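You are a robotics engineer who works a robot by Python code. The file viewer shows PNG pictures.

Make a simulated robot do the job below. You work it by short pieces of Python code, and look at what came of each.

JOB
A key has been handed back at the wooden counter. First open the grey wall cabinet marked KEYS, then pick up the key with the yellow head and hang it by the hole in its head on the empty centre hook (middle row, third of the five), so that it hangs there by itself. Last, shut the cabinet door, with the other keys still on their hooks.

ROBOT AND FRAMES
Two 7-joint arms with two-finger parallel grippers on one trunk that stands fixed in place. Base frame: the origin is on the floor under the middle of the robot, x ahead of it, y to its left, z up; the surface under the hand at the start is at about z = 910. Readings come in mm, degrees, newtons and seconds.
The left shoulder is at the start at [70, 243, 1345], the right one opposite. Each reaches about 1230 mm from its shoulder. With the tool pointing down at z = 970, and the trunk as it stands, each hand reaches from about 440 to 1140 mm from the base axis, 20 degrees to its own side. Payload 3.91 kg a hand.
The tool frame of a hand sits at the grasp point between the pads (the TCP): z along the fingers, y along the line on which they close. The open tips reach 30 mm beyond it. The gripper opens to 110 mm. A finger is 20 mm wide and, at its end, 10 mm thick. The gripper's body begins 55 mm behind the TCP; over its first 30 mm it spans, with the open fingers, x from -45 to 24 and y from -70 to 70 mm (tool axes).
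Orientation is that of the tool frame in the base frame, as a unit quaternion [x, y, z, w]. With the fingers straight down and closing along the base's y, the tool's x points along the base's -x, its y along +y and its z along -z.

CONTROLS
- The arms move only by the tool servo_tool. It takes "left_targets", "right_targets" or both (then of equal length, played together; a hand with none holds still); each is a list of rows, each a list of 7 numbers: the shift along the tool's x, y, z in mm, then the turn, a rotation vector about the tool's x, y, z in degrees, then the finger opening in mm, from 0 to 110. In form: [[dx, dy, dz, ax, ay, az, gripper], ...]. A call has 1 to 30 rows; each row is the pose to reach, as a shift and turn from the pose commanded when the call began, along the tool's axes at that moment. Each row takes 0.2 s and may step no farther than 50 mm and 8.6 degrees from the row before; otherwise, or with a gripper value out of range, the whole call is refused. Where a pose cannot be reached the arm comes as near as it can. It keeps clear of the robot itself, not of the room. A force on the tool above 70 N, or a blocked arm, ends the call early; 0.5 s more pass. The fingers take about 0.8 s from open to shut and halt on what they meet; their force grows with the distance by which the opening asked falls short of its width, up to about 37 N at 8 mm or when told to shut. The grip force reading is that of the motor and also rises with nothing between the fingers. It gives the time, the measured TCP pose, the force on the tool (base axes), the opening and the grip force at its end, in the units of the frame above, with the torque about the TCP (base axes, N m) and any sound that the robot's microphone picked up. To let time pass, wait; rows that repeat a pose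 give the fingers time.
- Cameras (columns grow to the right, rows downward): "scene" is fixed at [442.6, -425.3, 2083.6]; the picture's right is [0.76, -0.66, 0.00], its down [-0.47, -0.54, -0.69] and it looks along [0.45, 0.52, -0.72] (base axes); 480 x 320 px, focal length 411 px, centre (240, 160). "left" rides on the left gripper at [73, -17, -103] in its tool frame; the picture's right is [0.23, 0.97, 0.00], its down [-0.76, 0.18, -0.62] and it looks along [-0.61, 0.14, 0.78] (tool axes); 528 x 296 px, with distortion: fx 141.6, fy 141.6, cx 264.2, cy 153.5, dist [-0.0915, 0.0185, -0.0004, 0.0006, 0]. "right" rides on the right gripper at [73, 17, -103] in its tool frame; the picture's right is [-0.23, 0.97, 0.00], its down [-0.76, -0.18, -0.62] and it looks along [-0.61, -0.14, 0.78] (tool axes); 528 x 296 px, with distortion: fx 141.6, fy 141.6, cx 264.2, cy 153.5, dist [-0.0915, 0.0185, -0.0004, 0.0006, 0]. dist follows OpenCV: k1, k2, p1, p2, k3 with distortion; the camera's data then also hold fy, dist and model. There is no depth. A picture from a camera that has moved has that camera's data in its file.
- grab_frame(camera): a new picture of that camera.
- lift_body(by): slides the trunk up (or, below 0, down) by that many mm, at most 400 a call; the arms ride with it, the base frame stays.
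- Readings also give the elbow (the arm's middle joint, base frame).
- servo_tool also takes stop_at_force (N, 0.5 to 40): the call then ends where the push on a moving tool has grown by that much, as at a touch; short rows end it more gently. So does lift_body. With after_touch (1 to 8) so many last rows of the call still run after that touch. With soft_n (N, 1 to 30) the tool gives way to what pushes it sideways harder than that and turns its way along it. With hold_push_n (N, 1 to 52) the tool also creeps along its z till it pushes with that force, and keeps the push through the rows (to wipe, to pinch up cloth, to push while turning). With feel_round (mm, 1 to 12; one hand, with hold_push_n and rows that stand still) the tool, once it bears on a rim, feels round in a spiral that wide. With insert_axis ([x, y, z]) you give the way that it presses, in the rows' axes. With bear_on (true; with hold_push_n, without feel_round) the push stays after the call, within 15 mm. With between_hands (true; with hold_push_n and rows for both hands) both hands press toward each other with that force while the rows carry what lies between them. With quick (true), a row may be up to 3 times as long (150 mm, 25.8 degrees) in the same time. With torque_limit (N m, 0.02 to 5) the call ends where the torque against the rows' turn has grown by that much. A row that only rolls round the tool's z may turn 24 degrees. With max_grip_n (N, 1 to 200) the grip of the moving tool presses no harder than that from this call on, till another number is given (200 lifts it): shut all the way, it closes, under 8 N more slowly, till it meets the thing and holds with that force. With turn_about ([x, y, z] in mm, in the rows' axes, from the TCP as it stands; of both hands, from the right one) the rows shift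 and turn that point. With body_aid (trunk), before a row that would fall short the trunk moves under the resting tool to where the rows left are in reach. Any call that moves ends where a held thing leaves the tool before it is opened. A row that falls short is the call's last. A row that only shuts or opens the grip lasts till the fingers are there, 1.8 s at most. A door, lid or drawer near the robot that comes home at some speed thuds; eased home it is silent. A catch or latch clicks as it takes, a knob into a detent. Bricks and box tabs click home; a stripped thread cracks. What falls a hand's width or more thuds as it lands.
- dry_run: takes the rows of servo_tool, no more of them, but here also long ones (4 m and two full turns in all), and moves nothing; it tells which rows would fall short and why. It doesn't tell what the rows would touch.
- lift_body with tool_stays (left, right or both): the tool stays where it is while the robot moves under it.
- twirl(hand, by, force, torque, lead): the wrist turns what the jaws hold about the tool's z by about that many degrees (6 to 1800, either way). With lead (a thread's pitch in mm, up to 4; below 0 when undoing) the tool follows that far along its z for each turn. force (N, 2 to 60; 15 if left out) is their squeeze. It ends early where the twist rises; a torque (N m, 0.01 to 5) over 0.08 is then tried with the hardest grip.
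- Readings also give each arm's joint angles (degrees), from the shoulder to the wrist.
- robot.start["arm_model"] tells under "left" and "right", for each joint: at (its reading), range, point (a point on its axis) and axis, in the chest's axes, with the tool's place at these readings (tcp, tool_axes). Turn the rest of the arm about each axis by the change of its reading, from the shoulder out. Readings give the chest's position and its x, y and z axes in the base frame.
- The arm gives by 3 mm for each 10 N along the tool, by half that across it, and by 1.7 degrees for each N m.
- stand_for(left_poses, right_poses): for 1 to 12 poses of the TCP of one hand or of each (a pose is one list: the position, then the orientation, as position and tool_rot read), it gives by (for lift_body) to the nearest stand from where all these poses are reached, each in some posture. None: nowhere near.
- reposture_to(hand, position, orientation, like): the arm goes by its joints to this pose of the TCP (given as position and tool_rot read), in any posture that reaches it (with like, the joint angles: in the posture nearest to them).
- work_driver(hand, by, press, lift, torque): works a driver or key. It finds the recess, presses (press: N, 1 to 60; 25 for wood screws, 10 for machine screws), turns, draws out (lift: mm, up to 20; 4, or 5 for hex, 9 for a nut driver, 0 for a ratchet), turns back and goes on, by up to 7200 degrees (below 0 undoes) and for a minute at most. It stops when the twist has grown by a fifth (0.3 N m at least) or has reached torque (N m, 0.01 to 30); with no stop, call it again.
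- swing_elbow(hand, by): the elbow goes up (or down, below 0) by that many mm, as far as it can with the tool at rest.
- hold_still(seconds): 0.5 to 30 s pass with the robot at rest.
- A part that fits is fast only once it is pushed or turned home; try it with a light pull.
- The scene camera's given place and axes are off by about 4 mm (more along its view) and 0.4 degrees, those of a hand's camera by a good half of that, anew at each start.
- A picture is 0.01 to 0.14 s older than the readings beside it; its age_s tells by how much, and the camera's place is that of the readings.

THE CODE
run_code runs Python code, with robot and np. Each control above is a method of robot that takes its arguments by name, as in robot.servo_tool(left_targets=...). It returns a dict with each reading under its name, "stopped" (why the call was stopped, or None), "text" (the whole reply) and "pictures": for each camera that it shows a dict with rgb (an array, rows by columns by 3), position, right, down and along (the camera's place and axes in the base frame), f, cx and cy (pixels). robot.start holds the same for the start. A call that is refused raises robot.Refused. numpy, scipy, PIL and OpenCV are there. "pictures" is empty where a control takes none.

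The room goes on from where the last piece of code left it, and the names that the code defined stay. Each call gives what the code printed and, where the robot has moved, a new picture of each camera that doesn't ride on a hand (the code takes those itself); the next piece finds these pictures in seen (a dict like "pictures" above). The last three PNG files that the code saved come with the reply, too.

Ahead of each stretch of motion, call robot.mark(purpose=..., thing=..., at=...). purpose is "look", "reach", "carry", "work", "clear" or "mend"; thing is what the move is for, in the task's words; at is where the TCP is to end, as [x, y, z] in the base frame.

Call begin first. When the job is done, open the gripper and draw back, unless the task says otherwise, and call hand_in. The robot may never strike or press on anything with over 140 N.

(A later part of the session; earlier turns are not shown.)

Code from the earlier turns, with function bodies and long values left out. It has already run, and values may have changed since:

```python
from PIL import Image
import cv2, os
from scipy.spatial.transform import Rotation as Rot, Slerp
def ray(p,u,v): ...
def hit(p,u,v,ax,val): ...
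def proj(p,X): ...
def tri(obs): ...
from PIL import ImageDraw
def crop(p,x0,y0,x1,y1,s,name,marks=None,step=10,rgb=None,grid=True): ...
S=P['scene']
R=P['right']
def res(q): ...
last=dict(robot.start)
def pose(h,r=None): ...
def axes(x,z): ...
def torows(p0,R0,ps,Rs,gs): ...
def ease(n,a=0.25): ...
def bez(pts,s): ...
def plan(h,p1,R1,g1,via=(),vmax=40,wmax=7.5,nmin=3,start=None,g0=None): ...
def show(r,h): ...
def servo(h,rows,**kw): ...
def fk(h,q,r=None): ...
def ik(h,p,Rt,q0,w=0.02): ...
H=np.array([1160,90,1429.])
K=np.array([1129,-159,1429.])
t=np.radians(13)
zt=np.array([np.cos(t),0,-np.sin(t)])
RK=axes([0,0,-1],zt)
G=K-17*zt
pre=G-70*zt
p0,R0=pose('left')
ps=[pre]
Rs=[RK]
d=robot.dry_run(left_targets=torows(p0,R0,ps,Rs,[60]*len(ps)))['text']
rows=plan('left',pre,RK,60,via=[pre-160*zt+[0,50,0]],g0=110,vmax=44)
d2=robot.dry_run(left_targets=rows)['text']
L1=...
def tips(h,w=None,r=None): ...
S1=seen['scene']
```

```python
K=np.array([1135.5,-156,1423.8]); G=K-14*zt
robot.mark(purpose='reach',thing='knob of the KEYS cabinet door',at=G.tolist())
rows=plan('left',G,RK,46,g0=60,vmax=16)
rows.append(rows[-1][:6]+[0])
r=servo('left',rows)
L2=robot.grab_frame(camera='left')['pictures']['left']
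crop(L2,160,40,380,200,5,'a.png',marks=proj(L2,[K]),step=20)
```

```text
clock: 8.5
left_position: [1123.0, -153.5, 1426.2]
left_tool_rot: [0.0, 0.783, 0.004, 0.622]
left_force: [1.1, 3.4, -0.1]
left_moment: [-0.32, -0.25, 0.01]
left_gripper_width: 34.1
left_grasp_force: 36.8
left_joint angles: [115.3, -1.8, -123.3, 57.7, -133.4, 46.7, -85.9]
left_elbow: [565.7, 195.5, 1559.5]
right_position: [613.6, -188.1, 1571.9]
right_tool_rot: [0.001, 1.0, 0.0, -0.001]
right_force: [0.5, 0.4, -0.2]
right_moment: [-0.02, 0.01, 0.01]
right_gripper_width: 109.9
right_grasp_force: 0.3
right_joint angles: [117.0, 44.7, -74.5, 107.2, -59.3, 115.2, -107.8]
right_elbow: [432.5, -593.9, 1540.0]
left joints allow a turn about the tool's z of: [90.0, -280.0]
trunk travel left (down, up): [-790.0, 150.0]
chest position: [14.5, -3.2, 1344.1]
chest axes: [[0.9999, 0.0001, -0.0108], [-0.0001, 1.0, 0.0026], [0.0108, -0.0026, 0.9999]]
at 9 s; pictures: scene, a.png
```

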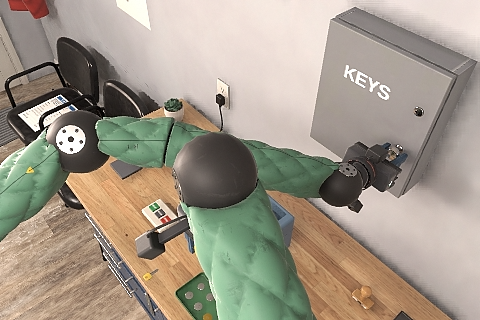

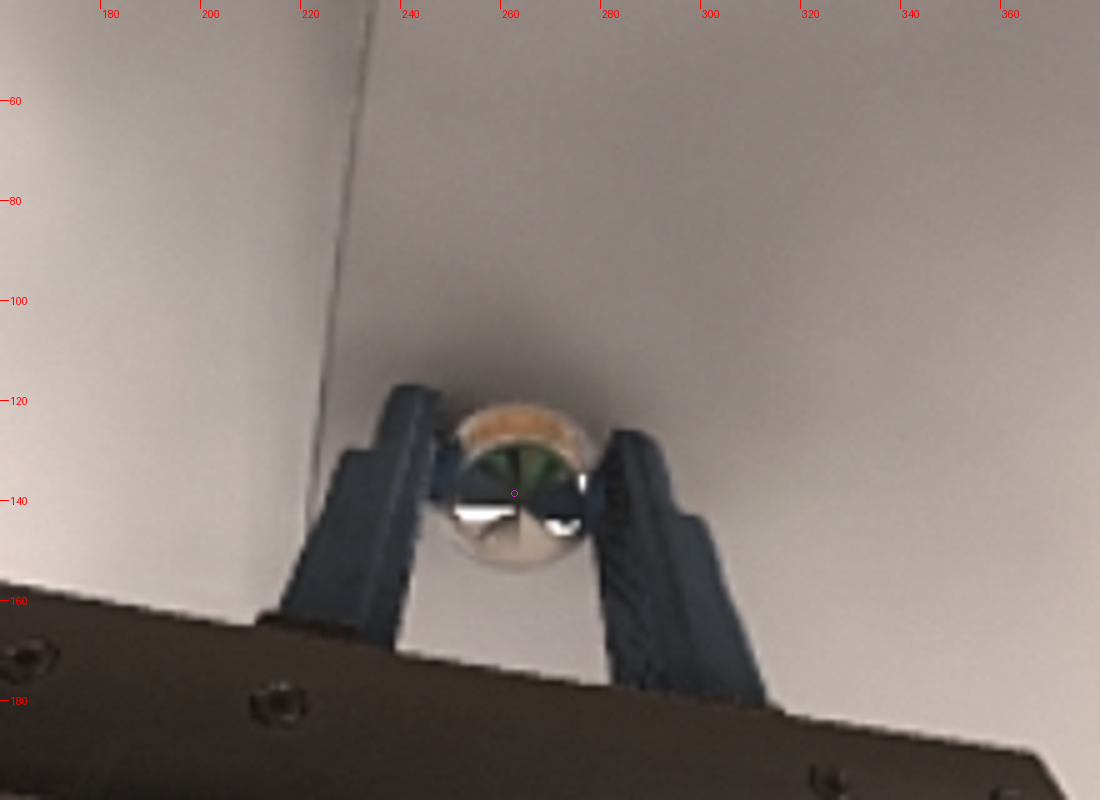

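```python
H=np.array([1167,97,1424.])
pc,Rc=pose('left')   # closed-door pose
def arc(h,H,deg,n,g,a=0.25,s=None):
    p0,R0=pose(h); s=ease(n,a) if s is None else s
    Qs=[Rot.from_euler('z',-deg*k,degrees=True) for k in s]
    ps=[H+Q.apply(p0-H) for Q in Qs]
    return torows(p0,R0,ps,[Q*R0 for Q in Qs],[g]*len(ps)),ps[-1]
rows,e=arc('left',H,40,14,0,a=0.35)
robot.mark(purpose='work',thing='door of the KEYS cabinet',at=e.tolist())
r=servo('left',rows,soft_n=8); print(e)
p1,R1=pose('left'); print(np.degrees((R1*Rc.inv()).as_rotvec()))
L3=robot.grab_frame(camera='left')['pictures']['left']
crop(L3,160,40,380,200,5,'a.png',step=20)
```

```text
clock: 11.6
left_position: [968.4, -71.7, 1426.4]
left_tool_rot: [0.271, 0.732, -0.211, 0.588]
left_force: [-2.2, -1.1, 1.1]
left_moment: [0.04, -0.1, 0.21]
left_gripper_width: 34.3
left_grasp_force: 37.1
left_joint angles: [118.9, 25.4, -117.0, 91.8, -155.4, 16.7, -85.5]
left_elbow: [517.8, 443.4, 1571.8]
right_position: [613.5, -188.3, 1571.9]
right_tool_rot: [0.001, 1.0, 0.0, -0.001]
right_force: [-0.5, -0.3, 0.3]
right_moment: [0.01, -0.03, 0.01]
right_gripper_width: 109.9
right_grasp_force: 0.1
right_joint angles: [116.8, 44.8, -74.4, 107.1, -59.5, 115.2, -108.0]
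right_elbow: [428.2, -596.4, 1539.2]
left joints allow a turn about the tool's z of: [100.0, -360.0]
trunk travel left (down, up): [-790.0, 150.0]
chest position: [13.2, -3.6, 1344.8]
chest axes: [[1.0, -0.0001, -0.0097], [0.0001, 1.0, 0.0015], [0.0097, -0.0015, 1.0]]
[ 972.28  -66.61 1426.2 ]
[  0.05  -0.47 -40.47]
at 12 s; pictures: scene, a.png
```

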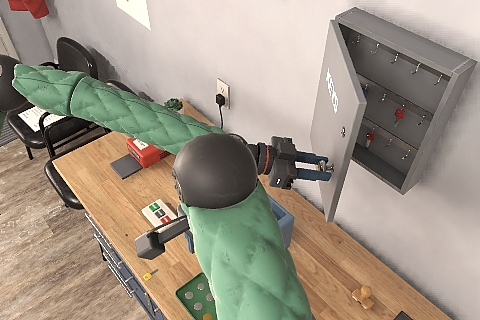

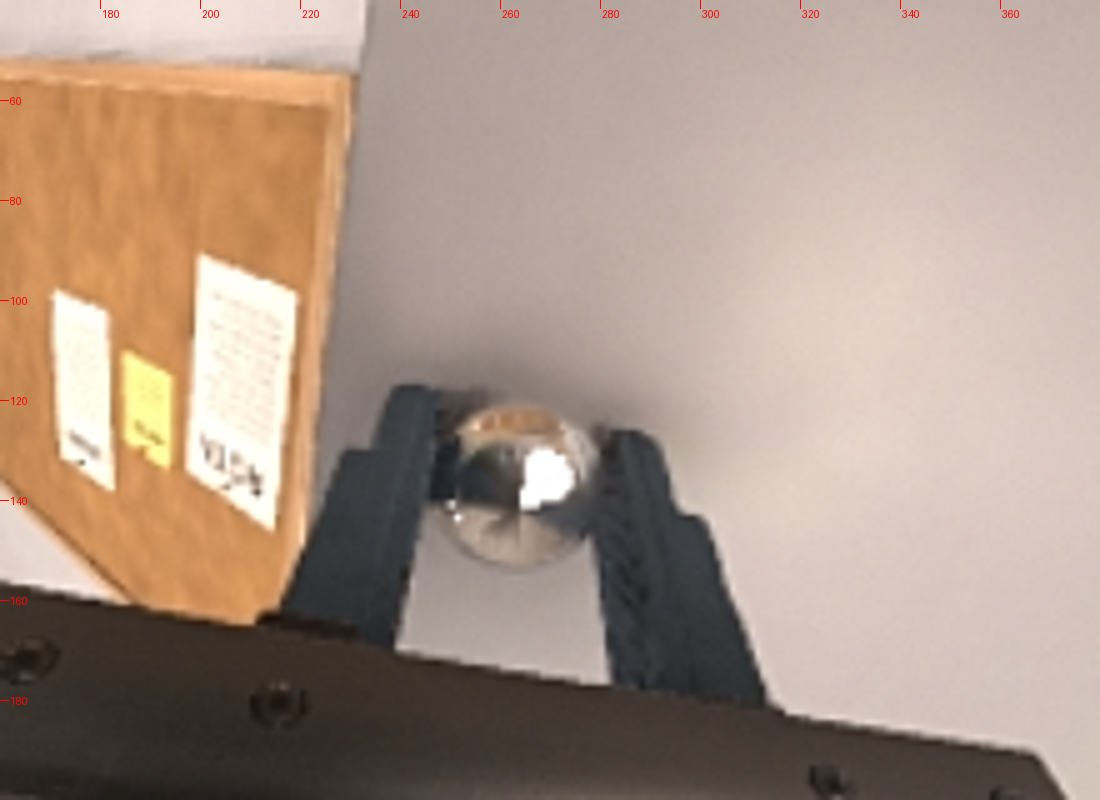

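```python
def fitH(pa,Ra,pb,Rb):
    a=(Rb*Ra.inv()).as_rotvec()[2]; Q=np.array([[np.cos(a),-np.sin(a)],[np.sin(a),np.cos(a)]])
    return np.r_[np.linalg.solve(np.eye(2)-Q,pb[:2]-Q@pa[:2]),1424]
p40,R40=pose('left')
Hf=fitH(pc,Rc,p40,R40); print(Hf)
H=Hf
rows,e=arc('left',H,55,18,0,a=0.3)
d=robot.dry_run(left_targets=rows)['text']; print(d)
if d.startswith('every') and np.linalg.norm(Hf[:2]-[1165,95])<15:
    robot.mark(purpose='work',thing='door of the KEYS cabinet',at=e.tolist())
    r=servo('left',rows,soft_n=8); print(e)
    p95,R95=pose('left'); print(np.degrees((R95*Rc.inv()).as_rotvec()),fitH(pc,Rc,p95,R95),fitH(p40,R40,p95,R95))
def avg(c,n=8):
    ps=[robot.grab_frame(camera=c)['pictures'][c] for _ in range(n)]
    p=dict(ps[-1]); p['rgb']=np.mean([q['rgb'].astype(float) for q in ps],0).round().astype(np.uint8); return p
S2=avg('scene',4)
crop(S2,330,20,470,200,7,'a.png')
```

```text
[1156.65   97.1  1424.  ]
every row is in reach
clock: 15.5
left_position: [911.4, 157.7, 1426.3]
left_tool_rot: [0.579, 0.522, -0.462, 0.422]
left_force: [3.6, -0.6, 4.0]
left_moment: [0.09, 0.09, -0.14]
left_gripper_width: 34.3
left_grasp_force: 37.0
left_joint angles: [118.3, 39.1, -123.4, 77.1, -165.3, -64.5, -94.5]
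left_elbow: [464.6, 556.0, 1536.9]
right_position: [614.7, -188.2, 1573.0]
right_tool_rot: [0.001, 1.0, 0.0, -0.001]
right_force: [0.8, -0.5, -0.4]
right_moment: [0.01, 0.04, -0.03]
right_gripper_width: 109.9
right_grasp_force: 0.0
right_joint angles: [116.8, 44.9, -74.4, 107.2, -59.4, 115.2, -108.0]
right_elbow: [430.4, -599.0, 1535.3]
left joints allow a turn about the tool's z of: [70.0, -280.0]
trunk travel left (down, up): [-790.0, 150.0]
chest position: [13.7, -0.4, 1344.7]
chest axes: [[0.9999, -0.0001, -0.0101], [0.0001, 1.0, 0.0001], [0.0101, -0.0001, 0.9999]]
[ 910.4   154.49 1426.4 ]
[ -0.48  -0.44 -95.92] [1157.49   97.49 1424.  ] [1158.12   97.22 1424.  ]
at 16 s; pictures: scene, a.png
```

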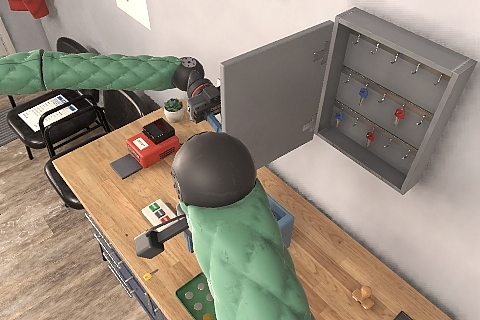

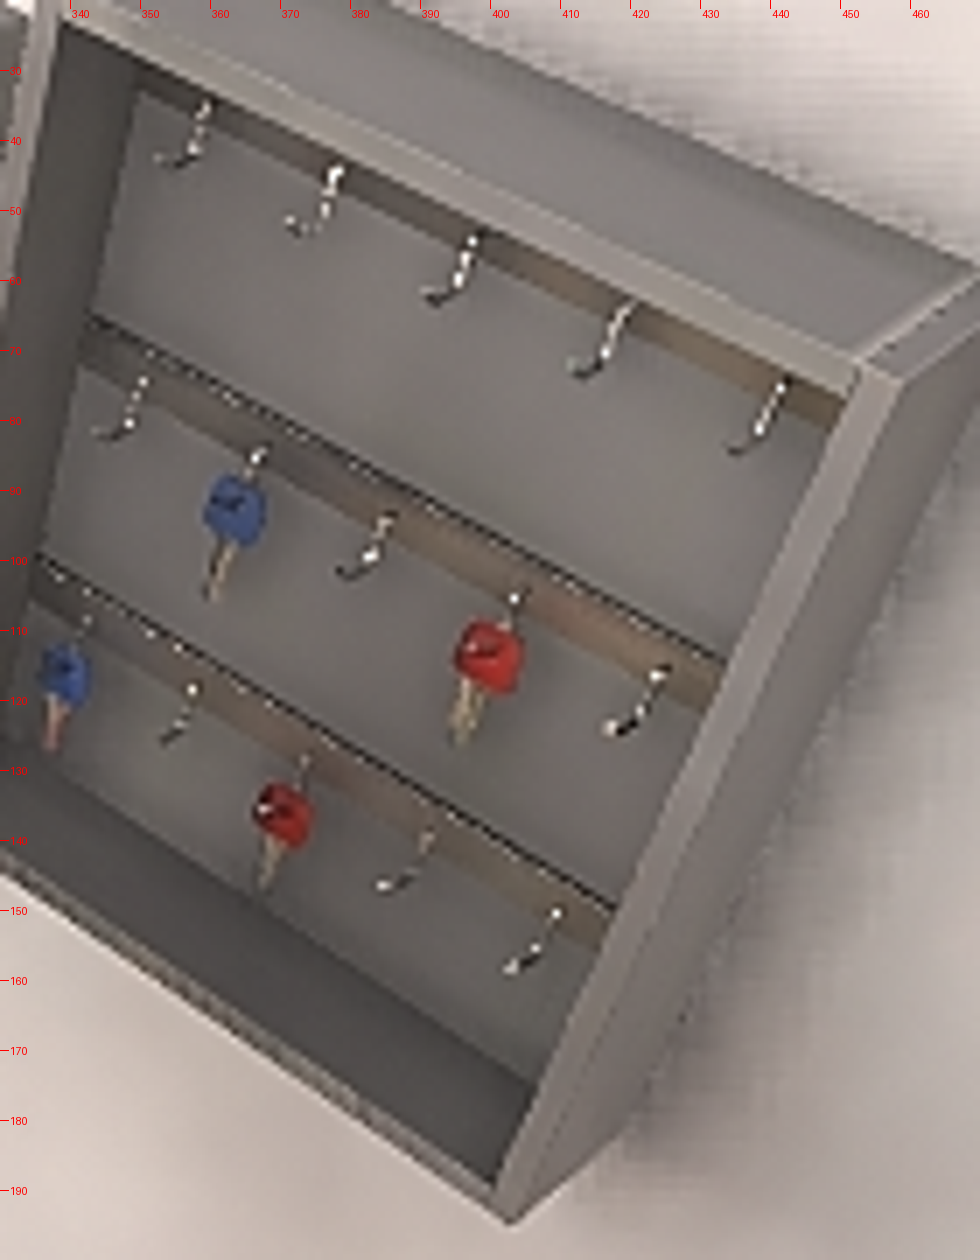

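```python
S2=avg('scene',12)
crop(S2,352,78,432,132,16,'a.png',step=5)
yc=-52
for n,uv in dict(root=(386,93.5),bend=(383,99.5),low=(380,102),tip=(378,101.3)).items(): print(n,hit(S2,*uv,1,yc))
for uv in [(350.5,74.3),(366.6,85.2),(385,94.7),(403.5,105.4),(423.7,116.5),(397.5,54.4),(373.6,128.8)]: print(hit(S2,*uv,0,1235))
print(hit(S2,363.5,92.8,0,1225),hit(S2,399.7,113.7,0,1225),hit(S2,395.5,126,0,1225))
for uv in [(146.3,277.2),(147.4,276.7),(151,274.2),(158.3,269.3),(143,276.8),(146.3,281),(152,276.7),(148,272.5)]: print(uv,hit(S2,*uv,2,913))
print(last['clock'], robot.grab_frame(camera='scene').get('clock'))
```

```text
root [1230.58  -52.   1484.05]
bend [1224.87  -52.   1468.95]
low [1213.5   -52.   1467.18]
tip [1202.36  -52.   1475.  ]
[1235.     57.48 1480.23]
[1235.      5.74 1474.69]
[1235.    -48.38 1476.23]
[1235.   -100.7  1474.85]
[1235.   -154.22 1474.82]
[1235.    -47.99 1587.12]
[1235.    -46.59 1364.66]
[1225.      3.12 1457.72] [1225.   -102.99 1456.46] [1225.   -103.57 1418.04]
(146.3, 277.2) [631.12 235.11 913.  ]
(147.4, 276.7) [634.61 234.32 913.  ]
(151, 274.2) [647.66 234.25 913.  ]
(158.3, 269.3) [674.16 233.59 913.  ]
(143, 276.8) [624.11 242.99 913.  ]
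(146.3, 281) [624.28 224.16 913.  ]
(152, 276.7) [645.39 224.96 913.  ]
(148, 272.5) [643.73 245.37 913.  ]
15.5 None
at 16 s; pictures: a.png
```

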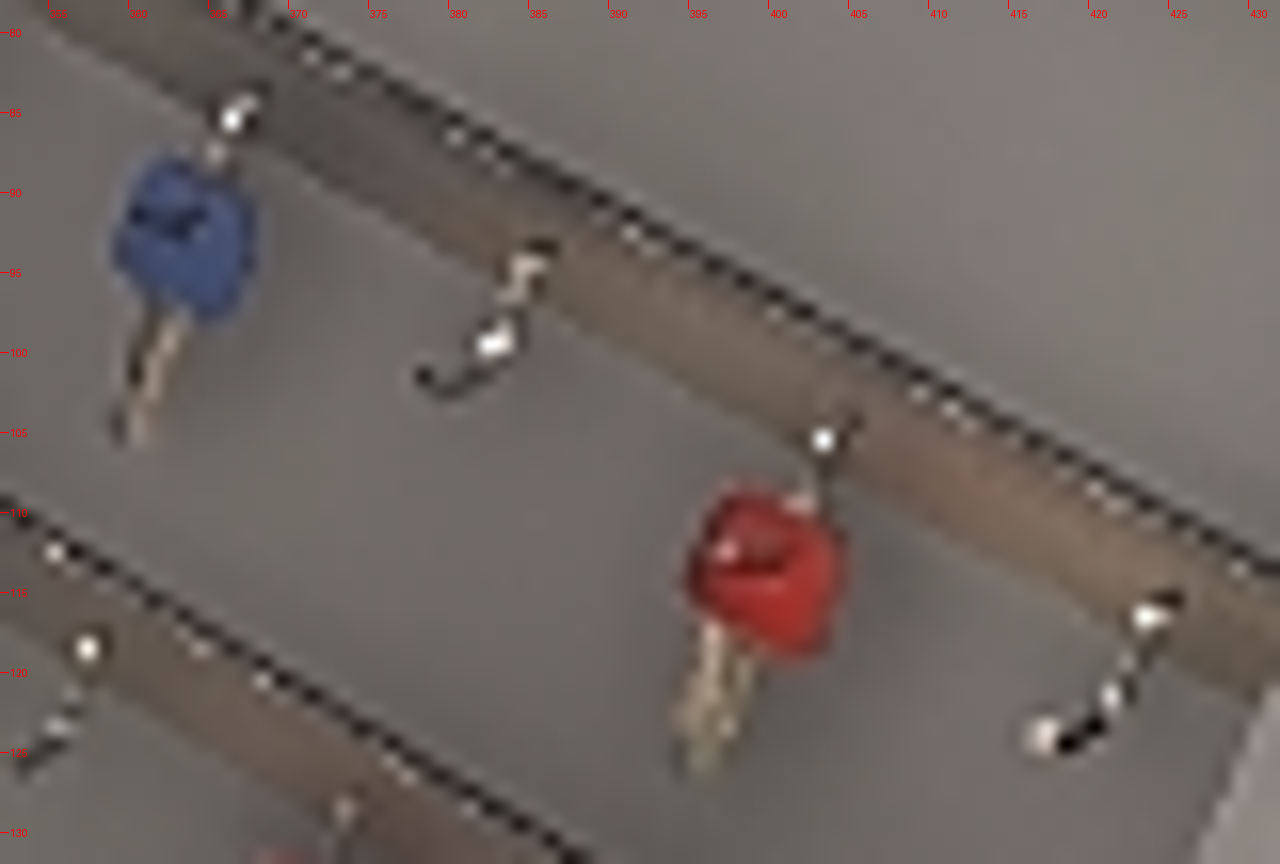

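```python
RD=axes([-1,0,0],[0,0,-1])
keyp=np.array([635,234,910.])
p0,R0=pose('right')
pk=keyp+[0,0,31]
def Rhook(tilt,yaw=0):
    t=np.radians(tilt); return Rot.from_euler('z',yaw,degrees=True)*axes([0,0,1],[np.cos(t),0,-np.sin(t)])
RHk=Rhook(25); tip=np.array([1207,-50,1470.]); ph=tip-RHk.apply([0,0,90])
rv=(RHk*RD.inv()).as_rotvec(); print(np.degrees(rv),np.degrees(np.linalg.norm(rv)))
for sg in (1,-1):
    ps=[pk+[0,0,70],pk];Rs=[RD,RD]
    for s in np.linspace(0,1,21)[1:]:
        ps.append(bez([pk,pk+[0,0,300],[750,-60,1560],ph],s)); Rs.append(Rot.from_rotvec(sg*rv*s)*RD)
    ps.append(tip-Rhook(5).apply([0,0,15]));Rs.append(Rhook(5))
    print(sg,robot.dry_run(right_targets=torows(p0,R0,ps,Rs,[40]*len(ps)))['text'])
    q=np.array(last['right_joint angles'])
    for s in np.linspace(0,1,10): q,e=ik('right',p0+(ps[0]-p0)*s,RD,q)
    for i,(p,Rr) in enumerate(zip(ps,Rs)):
        q,e=ik('right',p,Rr,q)
        if i%3==1: print(q,round(e,1),fk('right',q)[2][3])
```

```text
[  96.71    0.   -151.81] 180.00000000000003
1 every row is in reach
[  80.53    4.78 -102.71   93.27 -100.51   77.27  -89.27] 0.0 [ 604.81 -251.93 1247.54]
[  83.72   13.08  -92.47  103.53 -100.06   73.6   -65.87] 0.0 [ 603.42 -329.27 1284.61]
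[  86.49   21.52  -83.06  110.65 -102.03   70.33  -43.34] 0.0 [ 587.59 -407.17 1317.59]
[  88.83   28.52  -74.98  112.81 -106.22   68.4   -22.24] 0.0 [ 564.09 -469.75 1344.27]
[  90.49   32.28  -69.13  109.23 -113.39   68.06   -2.51] 0.0 [ 547.33 -502.56 1362.05]
[  91.38   31.24  -65.86   99.47 -123.95   68.8    16.14] 0.0 [ 551.17 -494.6  1371.44]
[  91.99   24.15  -64.75   81.48 -136.76   68.64   33.85] 0.0 [ 578.09 -433.69 1378.12]
[  93.22   13.56  -77.41   53.7  -164.     43.33   65.75] 0.0 [ 604.68 -334.64 1382.81]
-1 right hand would fall short: row 12, 13, 14, 15, 16, 17, 18, 19, 20, 21, 22 (row 12: joint 7 at its end (1 is at the shoulder); short by 27.0 mm and 5.0 degrees; another posture of the arm reaches the last pose; with body_aid the robot looks for a place from which the rows are in reach)
[  80.53    4.78 -102.71   93.27 -100.51   77.27  -89.27] 0.0 [ 604.81 -251.93 1247.54]
[  91.96    2.31 -101.16   94.54  -91.32   93.04 -110.78] 0.0 [ 613.49 -228.38 1356.07]
[ 103.08    3.37 -100.72   96.13  -88.9   105.04 -136.55] 0.0 [ 601.36 -238.42 1460.71]
[ 113.42    7.4  -102.6    97.64  -94.57  109.62 -168.14] 0.0 [ 571.56 -276.78 1552.41]
[ 153.65  -11.17 -147.    108.16  -90.66   56.29 -172.  ] 103.3 [ 333.86 -118.41 1803.22]
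[ 149.01    0.66 -147.    108.42 -126.84   55.16 -172.  ] 173.4 [ 377.44 -229.06 1792.82]
[ 138.37   10.98 -147.     88.9  -164.     26.67 -172.  ] 223.3 [ 450.63 -326.17 1724.01]
[ 122.42    3.57 -147.     61.49 -164.     30.05 -172.  ] 263.5 [ 545.37 -256.48 1608.66]
at 16 s; pictures: scene
```

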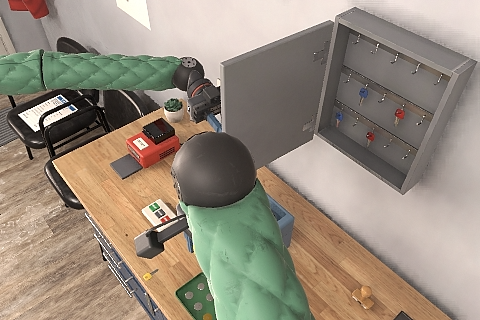

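```python
tgt=np.array([635,234,980.])
rows=plan('right',tgt,RD,44,via=[[632,200,1150]],g0=110,vmax=46)
print(len(rows),robot.dry_run(right_targets=rows)['text'])
robot.mark(purpose='reach',thing='key with the yellow head',at=tgt.tolist())
r=servo('right',rows)
R1p=avg('right',8); st1=dict(last)
crop(R1p,210,70,330,170,10,'a.png',marks=proj(R1p,tips('right')))
S3=avg('scene',8)
crop(S3,110,220,190,300,12,'b.png',marks=proj(S3,tips('right')))
```

```text
29 every row is in reach
clock: 22.4
left_position: [911.3, 159.3, 1427.6]
left_tool_rot: [0.58, 0.521, -0.463, 0.422]
left_force: [4.7, -1.1, 2.7]
left_moment: [-0.12, 0.04, -0.26]
left_gripper_width: 34.2
left_grasp_force: 37.2
left_joint angles: [119.3, 38.6, -125.0, 77.4, -163.9, -64.5, -95.4]
left_elbow: [465.7, 553.6, 1542.5]
right_position: [633.6, 234.6, 980.6]
right_tool_rot: [0.0, 1.0, -0.001, -0.001]
right_force: [-1.0, 0.9, 0.0]
right_moment: [-0.03, 0.03, 0.02]
right_gripper_width: 42.9
right_grasp_force: 0.0
right_joint angles: [91.3, 3.5, -109.4, 97.0, -91.7, 70.6, -86.3]
right_elbow: [609.1, -240.6, 1346.6]
right joints allow a turn about the tool's z of: [260.0, -80.0]
trunk travel left (down, up): [-790.0, 150.0]
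chest position: [15.4, 3.8, 1343.9]
chest axes: [[0.9999, 0.0, -0.0115], [0.0, 1.0, -0.003], [0.0115, 0.003, 0.9999]]
at 22 s; pictures: scene, a.png, b.png
```

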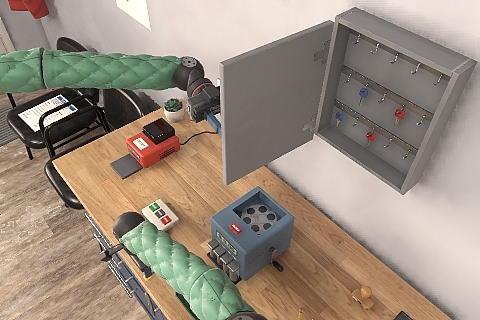

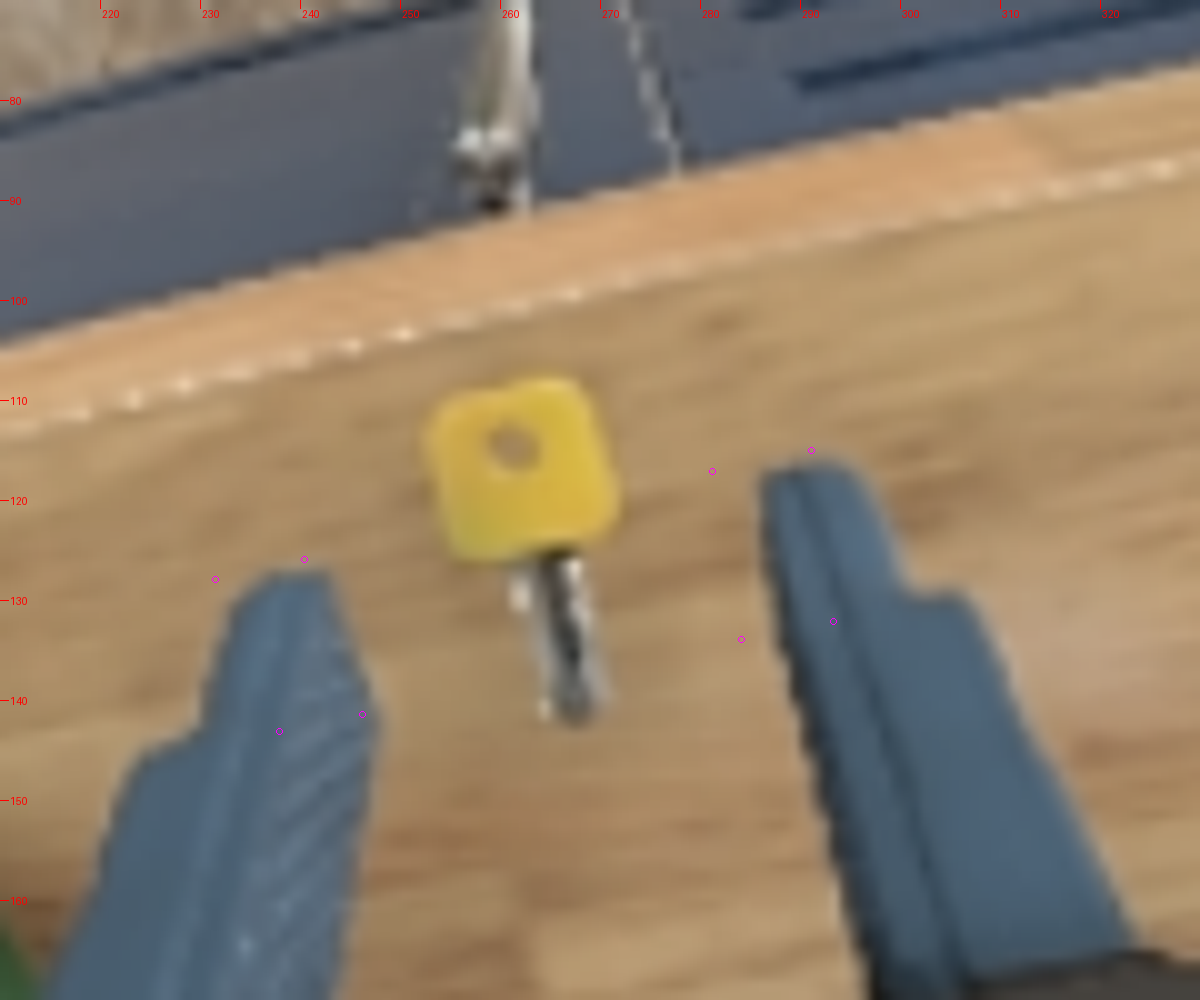

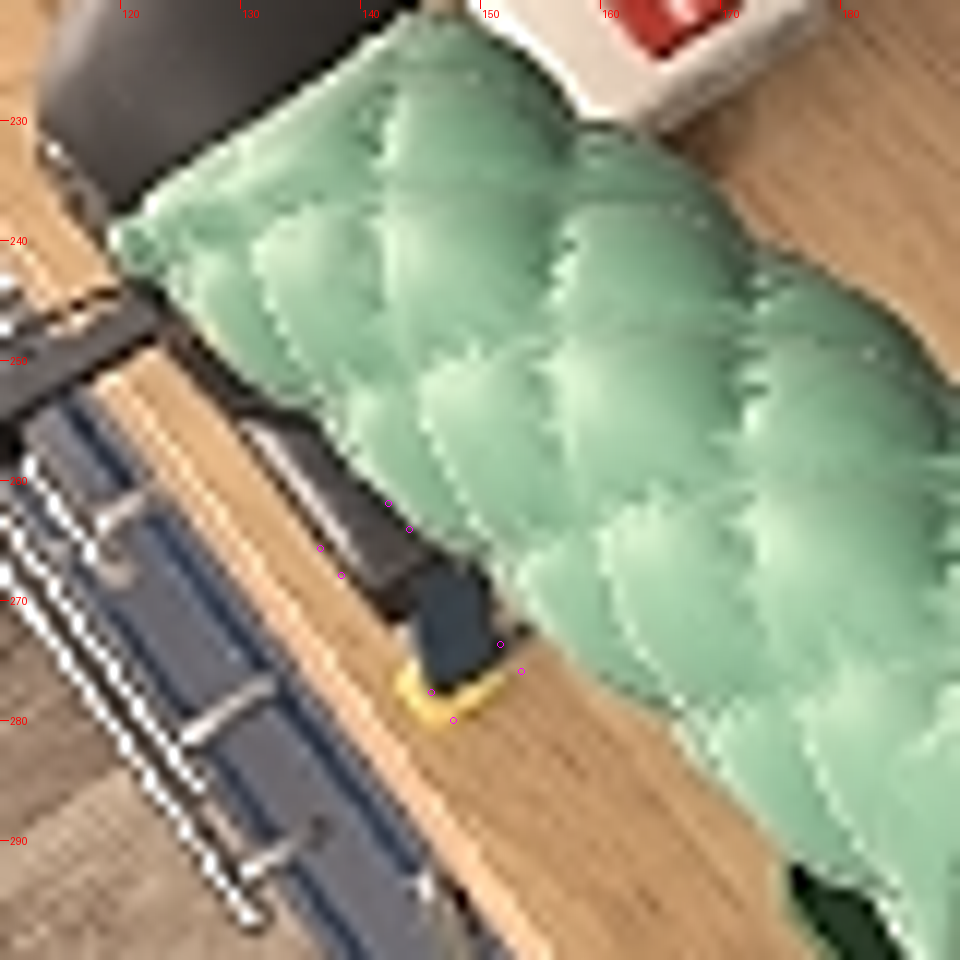

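```python
def corr(p,du=3.1,dv=0.6,dist=148):
    q=dict(p); q['position']=p['position']-(p['right']*du+p['down']*dv)*dist/p['f']; return q
def rect(p,o,ex,ey,w,h,s,name,marks=None,step=5):
    a=(np.arange(int(w*s))+.5)/s-w/2;b=(np.arange(int(h*s))+.5)/s-h/2
    A,B=np.meshgrid(a,b); X=np.array(o)+A[...,None]*np.array(ex)+B[...,None]*np.array(ey)
    uv=proj(p,X.reshape(-1,3)).reshape(*A.shape,2).astype(np.float32)-.5
    arr=cv2.remap(p['rgb'],uv[...,0],uv[...,1],cv2.INTER_CUBIC)
    im=Image.fromarray(arr); d=ImageDraw.Draw(im)
    for x in range(-int(w/2)//step*step,int(w/2),step):
        d.text(((x+w/2)*s+2,0),str(x),fill='red')
        for y in range(-int(h/2)//step*step,int(h/2),step):
            u,v=(x+w/2)*s,(y+h/2)*s; d.ellipse([u-1,v-1,u+1,v+1],fill='red' if x and y else 'blue')
    for y in range(-int(h/2)//step*step,int(h/2),step): d.text((0,(y+h/2)*s),str(y),fill='red')
    im.save(name); return arr
Rc1=corr(R1p)
print('hole',tri([(Rc1,261.4,114.7),(S2,146.3,277.2)]),tri([(Rc1,261.4,114.7),(corr(R),1064/3,146/3)]))
_=rect(Rc1,[640,234,913],[0,1,0],[1,0,0],70,80,12,'a.png')
crop(Rc1,210,90,330,170,10,'b.png',marks=proj(Rc1,tips('right',w=45.5)))
```

```text
hole (array([629.06, 230.92, 919.46]), [1.08, 1.08]) (array([629.92, 229.18, 911.44]), [1.33, 1.33])
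at 22 s; pictures: a.png, b.png
```

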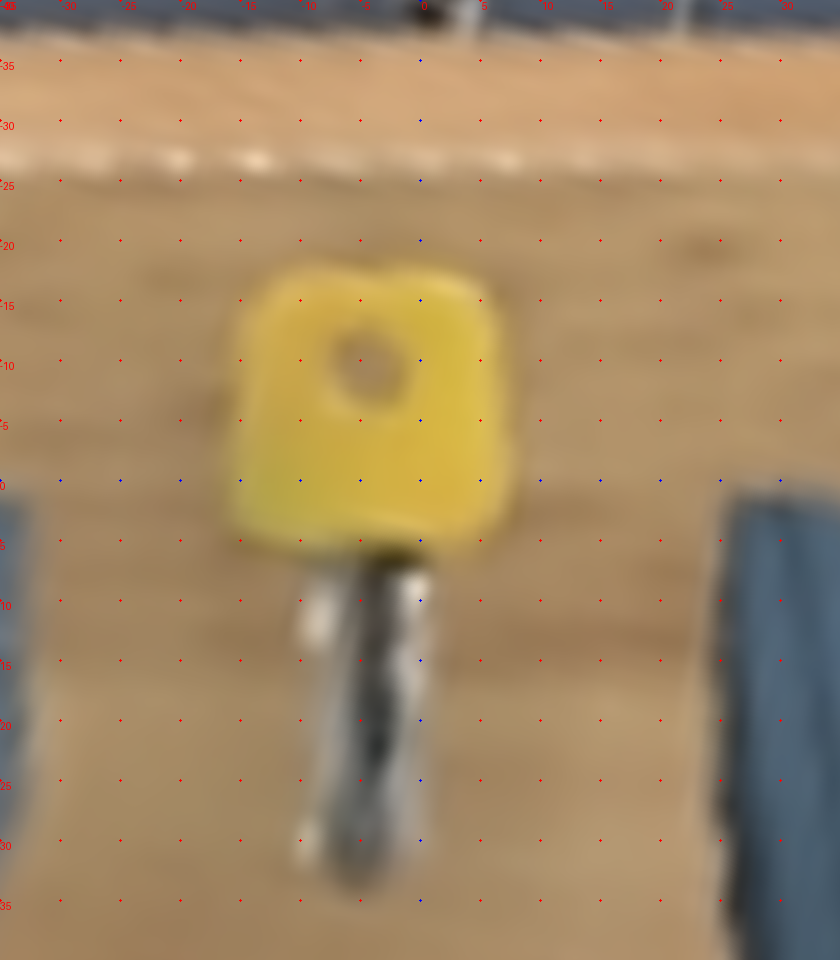

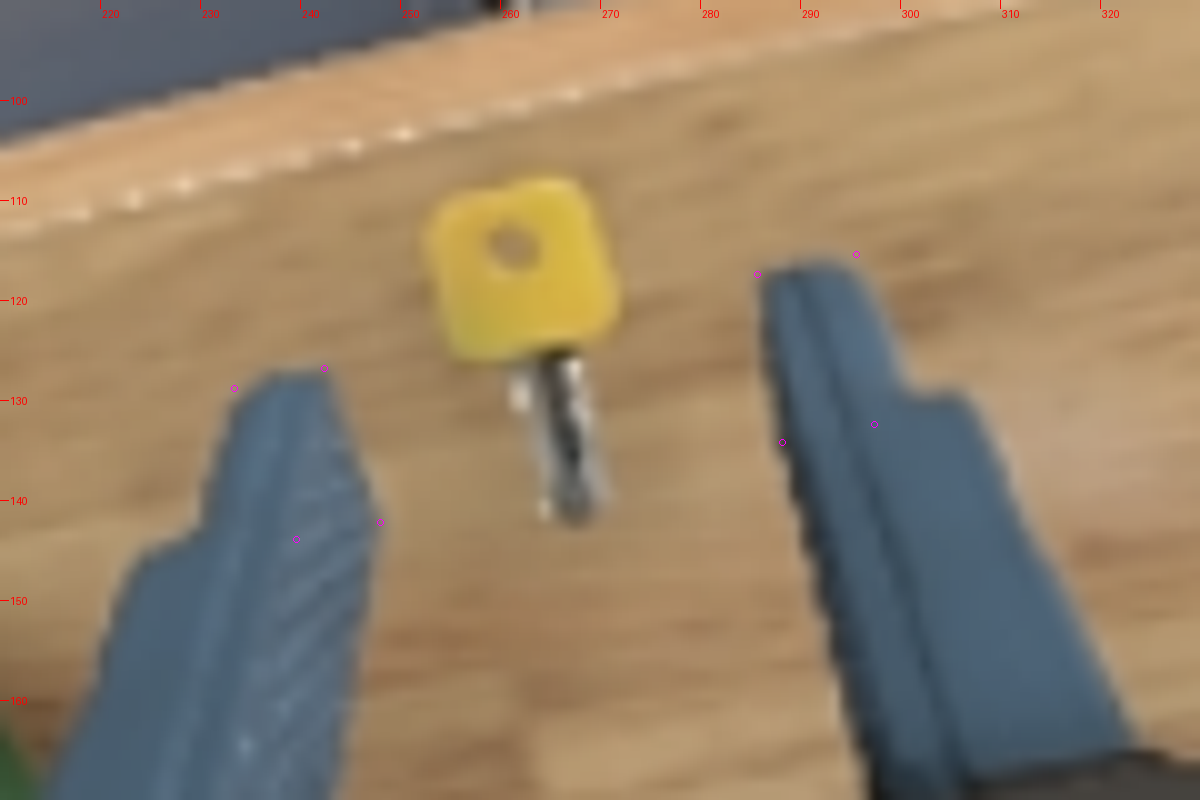

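```python
RG=Rot.from_euler('z',-1.2,degrees=True)*RD
p0,R0=pose('right')
zs=[976,968,959,952,947,944.5,943,942,941,940,939,938,937,936,935]
fr=[.25,.65,.95]+[1]*20
ps=[np.array([*(p0[:2]+(np.array([634.7,230.2])-p0[:2])*f),z]) for z,f in zip(zs,fr)]
rows=torows(p0,R0,ps,[RG]*len(ps),[36]*len(ps))
robot.mark(purpose='reach',thing='key with the yellow head',at=[635,230,940.5])
r=servo('right',rows,stop_at_force=3)
R2p=corr(avg('right',6)); st2=dict(last)
crop(R2p,220,100,310,175,12,'a.png')
```

```text
clock: 25.7
left_position: [911.4, 159.8, 1427.6]
left_tool_rot: [0.58, 0.521, -0.463, 0.422]
left_force: [5.1, -1.7, 0.9]
left_moment: [0.05, -0.06, -0.01]
left_gripper_width: 34.2
left_grasp_force: 37.2
left_joint angles: [119.4, 38.6, -125.0, 77.4, -164.0, -64.6, -95.4]
left_elbow: [465.1, 556.9, 1542.2]
right_position: [634.3, 230.8, 941.8]
right_tool_rot: [0.007, 1.0, 0.001, 0.002]
right_force: [1.0, 0.7, 1.9]
right_moment: [-0.07, -0.02, 0.07]
right_gripper_width: 35.6
right_grasp_force: 0.3
right_joint angles: [88.9, 3.4, -111.3, 96.0, -94.5, 68.6, -85.2]
right_elbow: [609.8, -239.4, 1321.5]
right joints allow a turn about the tool's z of: [260.0, -80.0]
trunk travel left (down, up): [-790.0, 150.0]
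chest position: [15.9, 4.1, 1343.9]
chest axes: [[0.9999, 0.0, -0.0119], [-0.0001, 1.0, -0.0032], [0.0119, 0.0032, 0.9999]]
stopped in row 12 (right hand): the force on the tool changed by as much as was asked; the commanded pose now lies on the row's line, as far along as the tool got
at 26 s; pictures: scene, a.png
```

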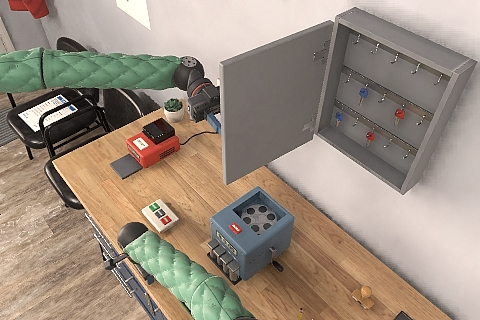

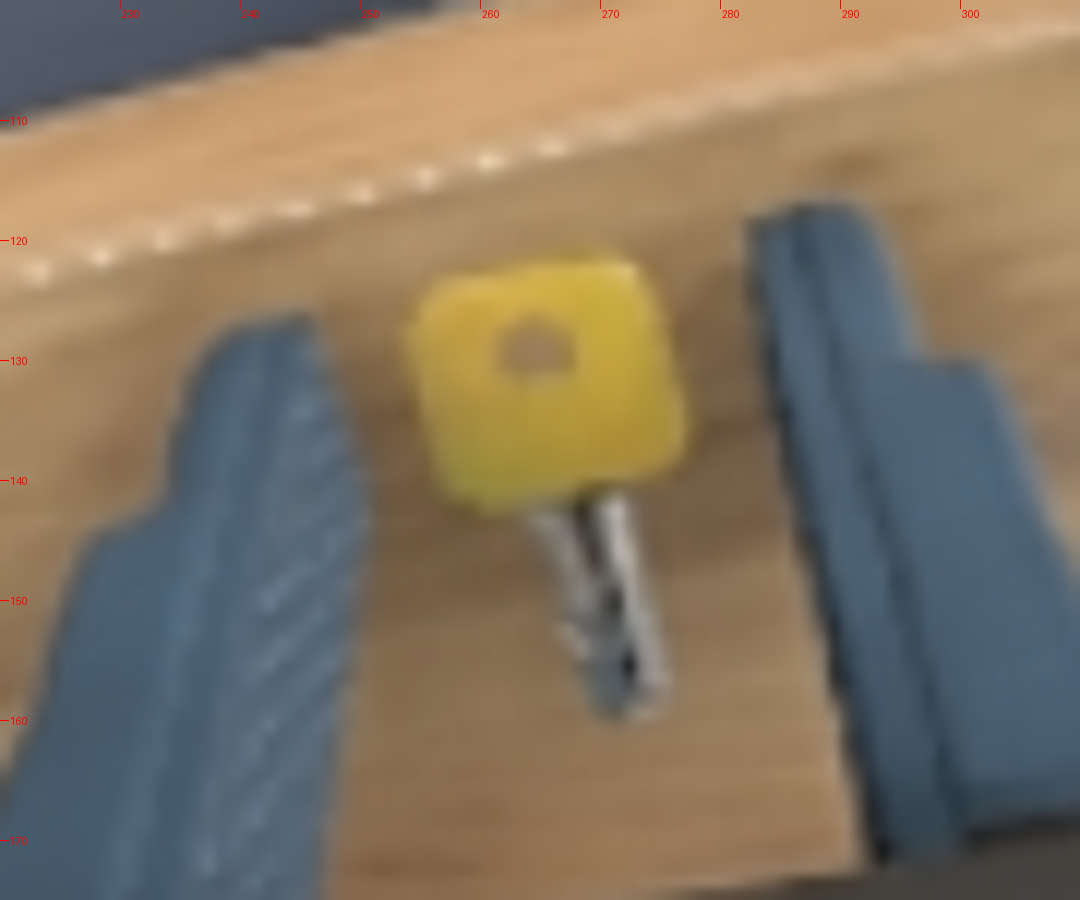

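```python
r=servo('right',[[0,0,-0.3,0,0,0,35.6],[0,0,-0.3,0,0,0,0]],max_grip_n=16)
R3p=corr(avg('right',6)); st3=dict(last)
crop(R3p,220,100,310,175,12,'a.png')
if 17<r['right_gripper_width']<26:
    p0,R0=pose('right')
    robot.mark(purpose='carry',thing='key with the yellow head',at=(p0+[0,0,35]).tolist())
    r=servo('right',[[0,0,-z,0,0,0,0] for z in (2,7,15,25,35)])
    R4p=corr(avg('right',8)); st4=dict(last)
    crop(R4p,220,100,310,175,12,'b.png')
```

```text
clock: 27.4
left_position: [911.3, 159.8, 1427.5]
left_tool_rot: [0.58, 0.521, -0.463, 0.422]
left_force: [5.9, -0.7, 1.0]
left_moment: [0.01, 0.0, 0.06]
left_gripper_width: 34.2
left_grasp_force: 37.4
left_joint angles: [119.4, 38.6, -125.0, 77.4, -164.0, -64.6, -95.4]
left_elbow: [465.1, 556.9, 1542.2]
right_position: [634.5, 230.8, 942.0]
right_tool_rot: [0.006, 1.0, 0.001, 0.001]
right_force: [0.4, -0.2, 0.1]
right_moment: [0.0, -0.01, -0.01]
right_gripper_width: 22.1
right_grasp_force: 14.0
right_joint angles: [88.8, 3.4, -111.3, 96.0, -94.4, 68.7, -85.4]
right_elbow: [609.8, -239.4, 1321.5]
right joints allow a turn about the tool's z of: [260.0, -80.0]
trunk travel left (down, up): [-790.0, 150.0]
chest position: [17.3, 4.3, 1343.9]
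chest axes: [[0.9999, -0.0001, -0.012], [0.0, 1.0, -0.0033], [0.012, 0.0033, 0.9999]]
clock: 28.7
left_position: [911.3, 159.7, 1427.5]
left_tool_rot: [0.58, 0.521, -0.463, 0.422]
left_force: [6.7, -1.1, 0.3]
left_moment: [0.19, 0.05, 0.07]
left_gripper_width: 34.2
left_grasp_force: 36.8
left_joint angles: [119.4, 38.6, -125.0, 77.4, -163.9, -64.5, -95.3]
left_elbow: [465.1, 556.9, 1542.2]
right_position: [634.1, 229.4, 974.7]
right_tool_rot: [0.006, 1.0, 0.001, 0.001]
right_force: [-0.3, -0.8, -0.4]
right_moment: [-0.02, 0.0, -0.02]
right_gripper_width: 22.1
right_grasp_force: 14.0
right_joint angles: [90.9, 4.1, -109.5, 97.4, -92.5, 70.4, -85.3]
right_elbow: [611.3, -247.5, 1340.2]
right joints allow a turn about the tool's z of: [260.0, -80.0]
trunk travel left (down, up): [-790.0, 150.0]
chest position: [17.2, 4.2, 1343.9]
chest axes: [[0.9999, 0.0, -0.0119], [0.0, 1.0, -0.0032], [0.0119, 0.0032, 0.9999]]
at 29 s; pictures: scene, a.png, b.png
```

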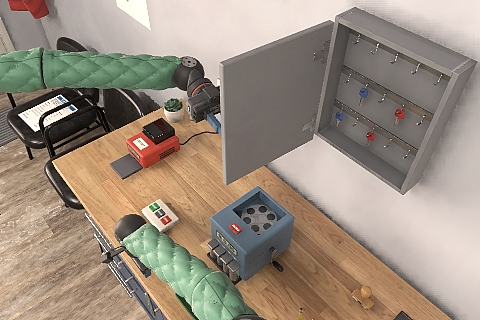

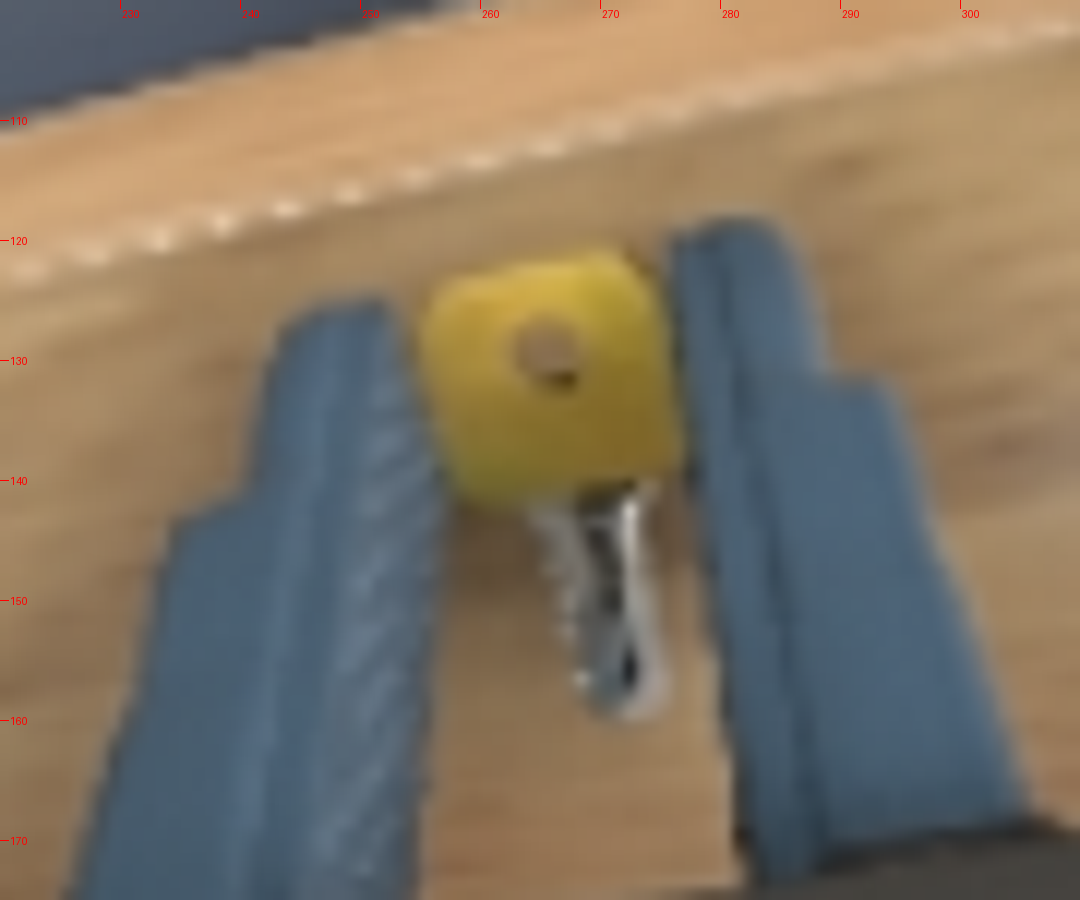

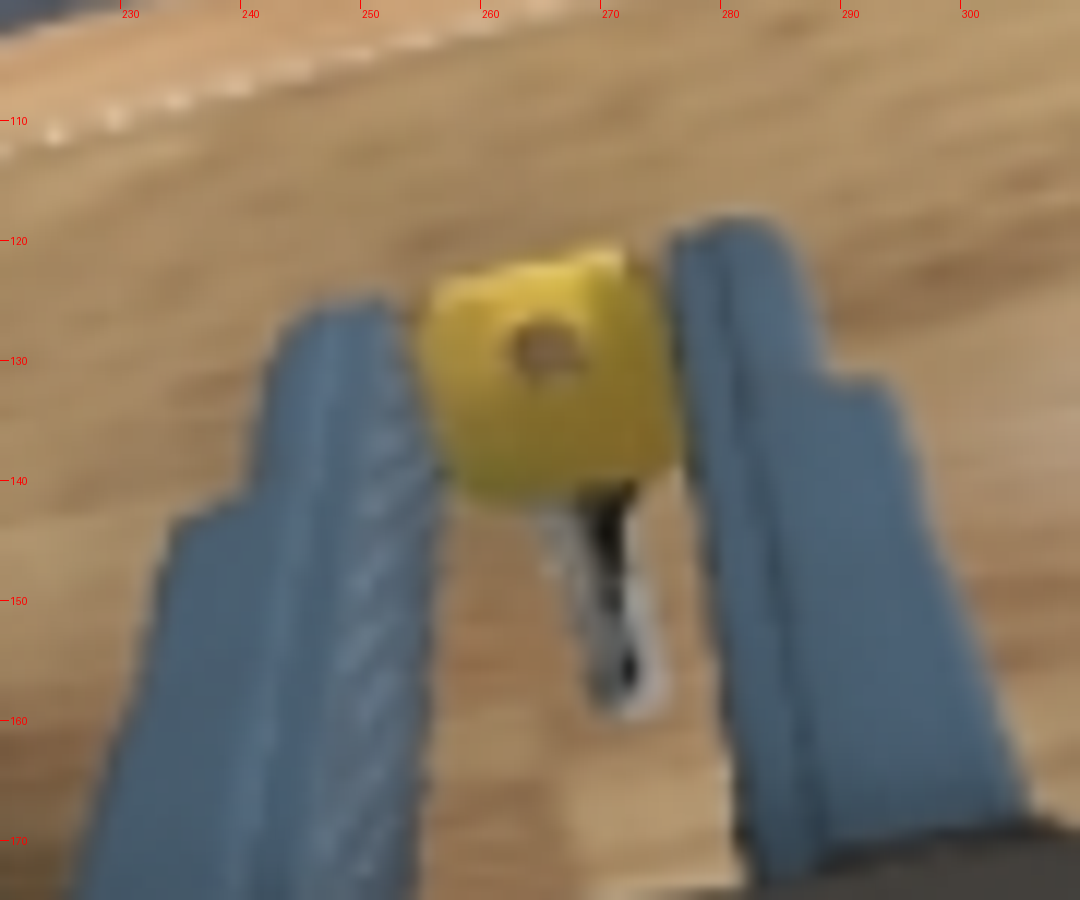

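```python
def intool(p,st,u,v,z):
    pp,Rr=pose('right',st); o,d=ray(p,u,v); o=Rr.inv().apply(o-pp); d=Rr.inv().apply(d); return o+d*(z-o[2])/d[2]
hole=intool(R4p,st4,265.5,129.2,27.8); print('hole',hole, tri([(Rc1,261.4,114.7),(R2p,264.6,129.1)]))
p0,R0=pose('right')
RHk=Rhook(22); tip=np.array([1207,-50,1470.])
ph=tip+[-75,0,8]-RHk.apply(hole); print(ph)
rv=(RHk*R0.inv()).as_rotvec()
if rv[0]<0: rv=rv-2*np.pi*rv/np.linalg.norm(rv)
print(np.degrees(rv))
s=ease(30,0.18)
ps=[bez([p0,p0+[0,-40,290],[810,-70,1490],ph],k) for k in s]; Rs=[Rot.from_rotvec(rv*k)*R0 for k in s]
rows=torows(p0,R0,ps,Rs,[0]*30)
body=np.array([[0,0,30],[-45,70,-55],[-45,-70,-55],[24,70,-55],[24,-70,-55],[100,40,-103],[100,-10,-103],[0,0,-190]])
for p,Rr in list(zip(ps,Rs))[::2]:
    B=p+Rr.apply(body); dd=np.linalg.norm(B-np.clip(B,[850,80,1280],[1170,140,1640]),axis=1).min(); print(p,round(dd))
print(np.linalg.norm(np.diff([p0]+ps,axis=0),axis=1).max())
print(robot.dry_run(right_targets=rows)['text'])
```

```text
hole [ 4.49 -0.69 27.8 ] (array([633.24, 228.52, 906.48]), [0.55, 0.55])
[1104.54  -50.69 1484.25]
[ 100.45   -0.45 -148.6 ]
[634.11 228.9  978.22] 259
[ 634.73  224.46 1004.67] 244
[ 638.86  212.37 1055.88] 223
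[ 650.19  190.51 1121.15] 176
[ 668.14  163.32 1183.1 ] 117
[ 692.49  132.51 1240.79] 91
[ 723.04   99.71 1293.67] 74
[ 759.61   66.5  1341.22] 70
[ 802.02   34.49 1382.89] 42
[ 850.08    5.3  1418.15] 60
[ 903.61  -19.47 1446.47] 64
[ 962.42  -38.22 1467.29] 64
[1025.74  -49.27 1480.03] 65
[1075.75  -51.71 1484.07] 63
[1101.47  -50.88 1484.3 ] 61
35.07990758280893
every row is in reach
at 29 s; pictures: scene
```

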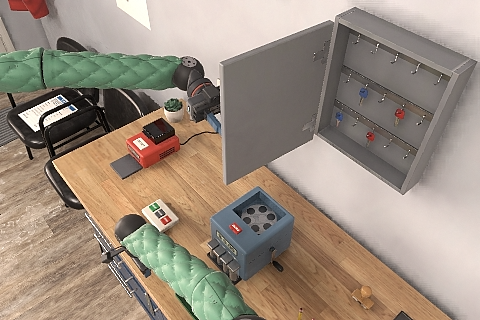

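```python
ps=[bez([p0,p0+[0,-60,290],[780,-95,1490],ph],k) for k in s]
rows=torows(p0,R0,ps,Rs,[0]*30)
d=robot.dry_run(right_targets=rows)['text']; print(d)
if d.startswith('every'):
    robot.mark(purpose='carry',thing='key with the yellow head',at=ph.tolist())
    r=servo('right',rows)
    R5p=corr(avg('right',12)); st5=dict(last); S5=avg('scene',8)
    crop(R5p,0,0,528,296,3,'a.png',step=20)
    crop(R5p,205,70,325,165,11,'b.png',marks=proj(R5p,[tip]))
    crop(S5,330,60,430,150,11,'c.png',marks=proj(S5,tips('right')))
```

```text
every row is in reach
clock: 35.2
left_position: [911.3, 159.4, 1427.5]
left_tool_rot: [0.579, 0.521, -0.463, 0.423]
left_force: [4.3, 1.2, 1.0]
left_moment: [-0.2, -0.1, 0.06]
left_gripper_width: 34.2
left_grasp_force: 36.7
left_joint angles: [119.4, 38.9, -125.0, 77.6, -164.0, -64.5, -95.4]
left_elbow: [465.5, 556.4, 1543.9]
right_position: [1101.9, -52.7, 1486.4]
right_tool_rot: [0.829, -0.002, 0.559, 0.002]
right_force: [0.3, 0.0, -0.3]
right_moment: [0.0, 0.03, -0.01]
right_gripper_width: 22.1
right_grasp_force: 14.0
right_joint angles: [98.1, 21.5, -78.0, 71.9, -142.4, 63.4, 57.6]
right_elbow: [579.0, -406.5, 1426.4]
right joints allow a turn about the tool's z of: [130.0, -260.0]
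trunk travel left (down, up): [-790.0, 150.0]
chest position: [17.2, 2.8, 1344.4]
chest axes: [[0.9999, 0.0, -0.0126], [0.0, 1.0, -0.0015], [0.0126, 0.0015, 0.9999]]
at 35 s; pictures: scene, a.png, b.png, c.png
```

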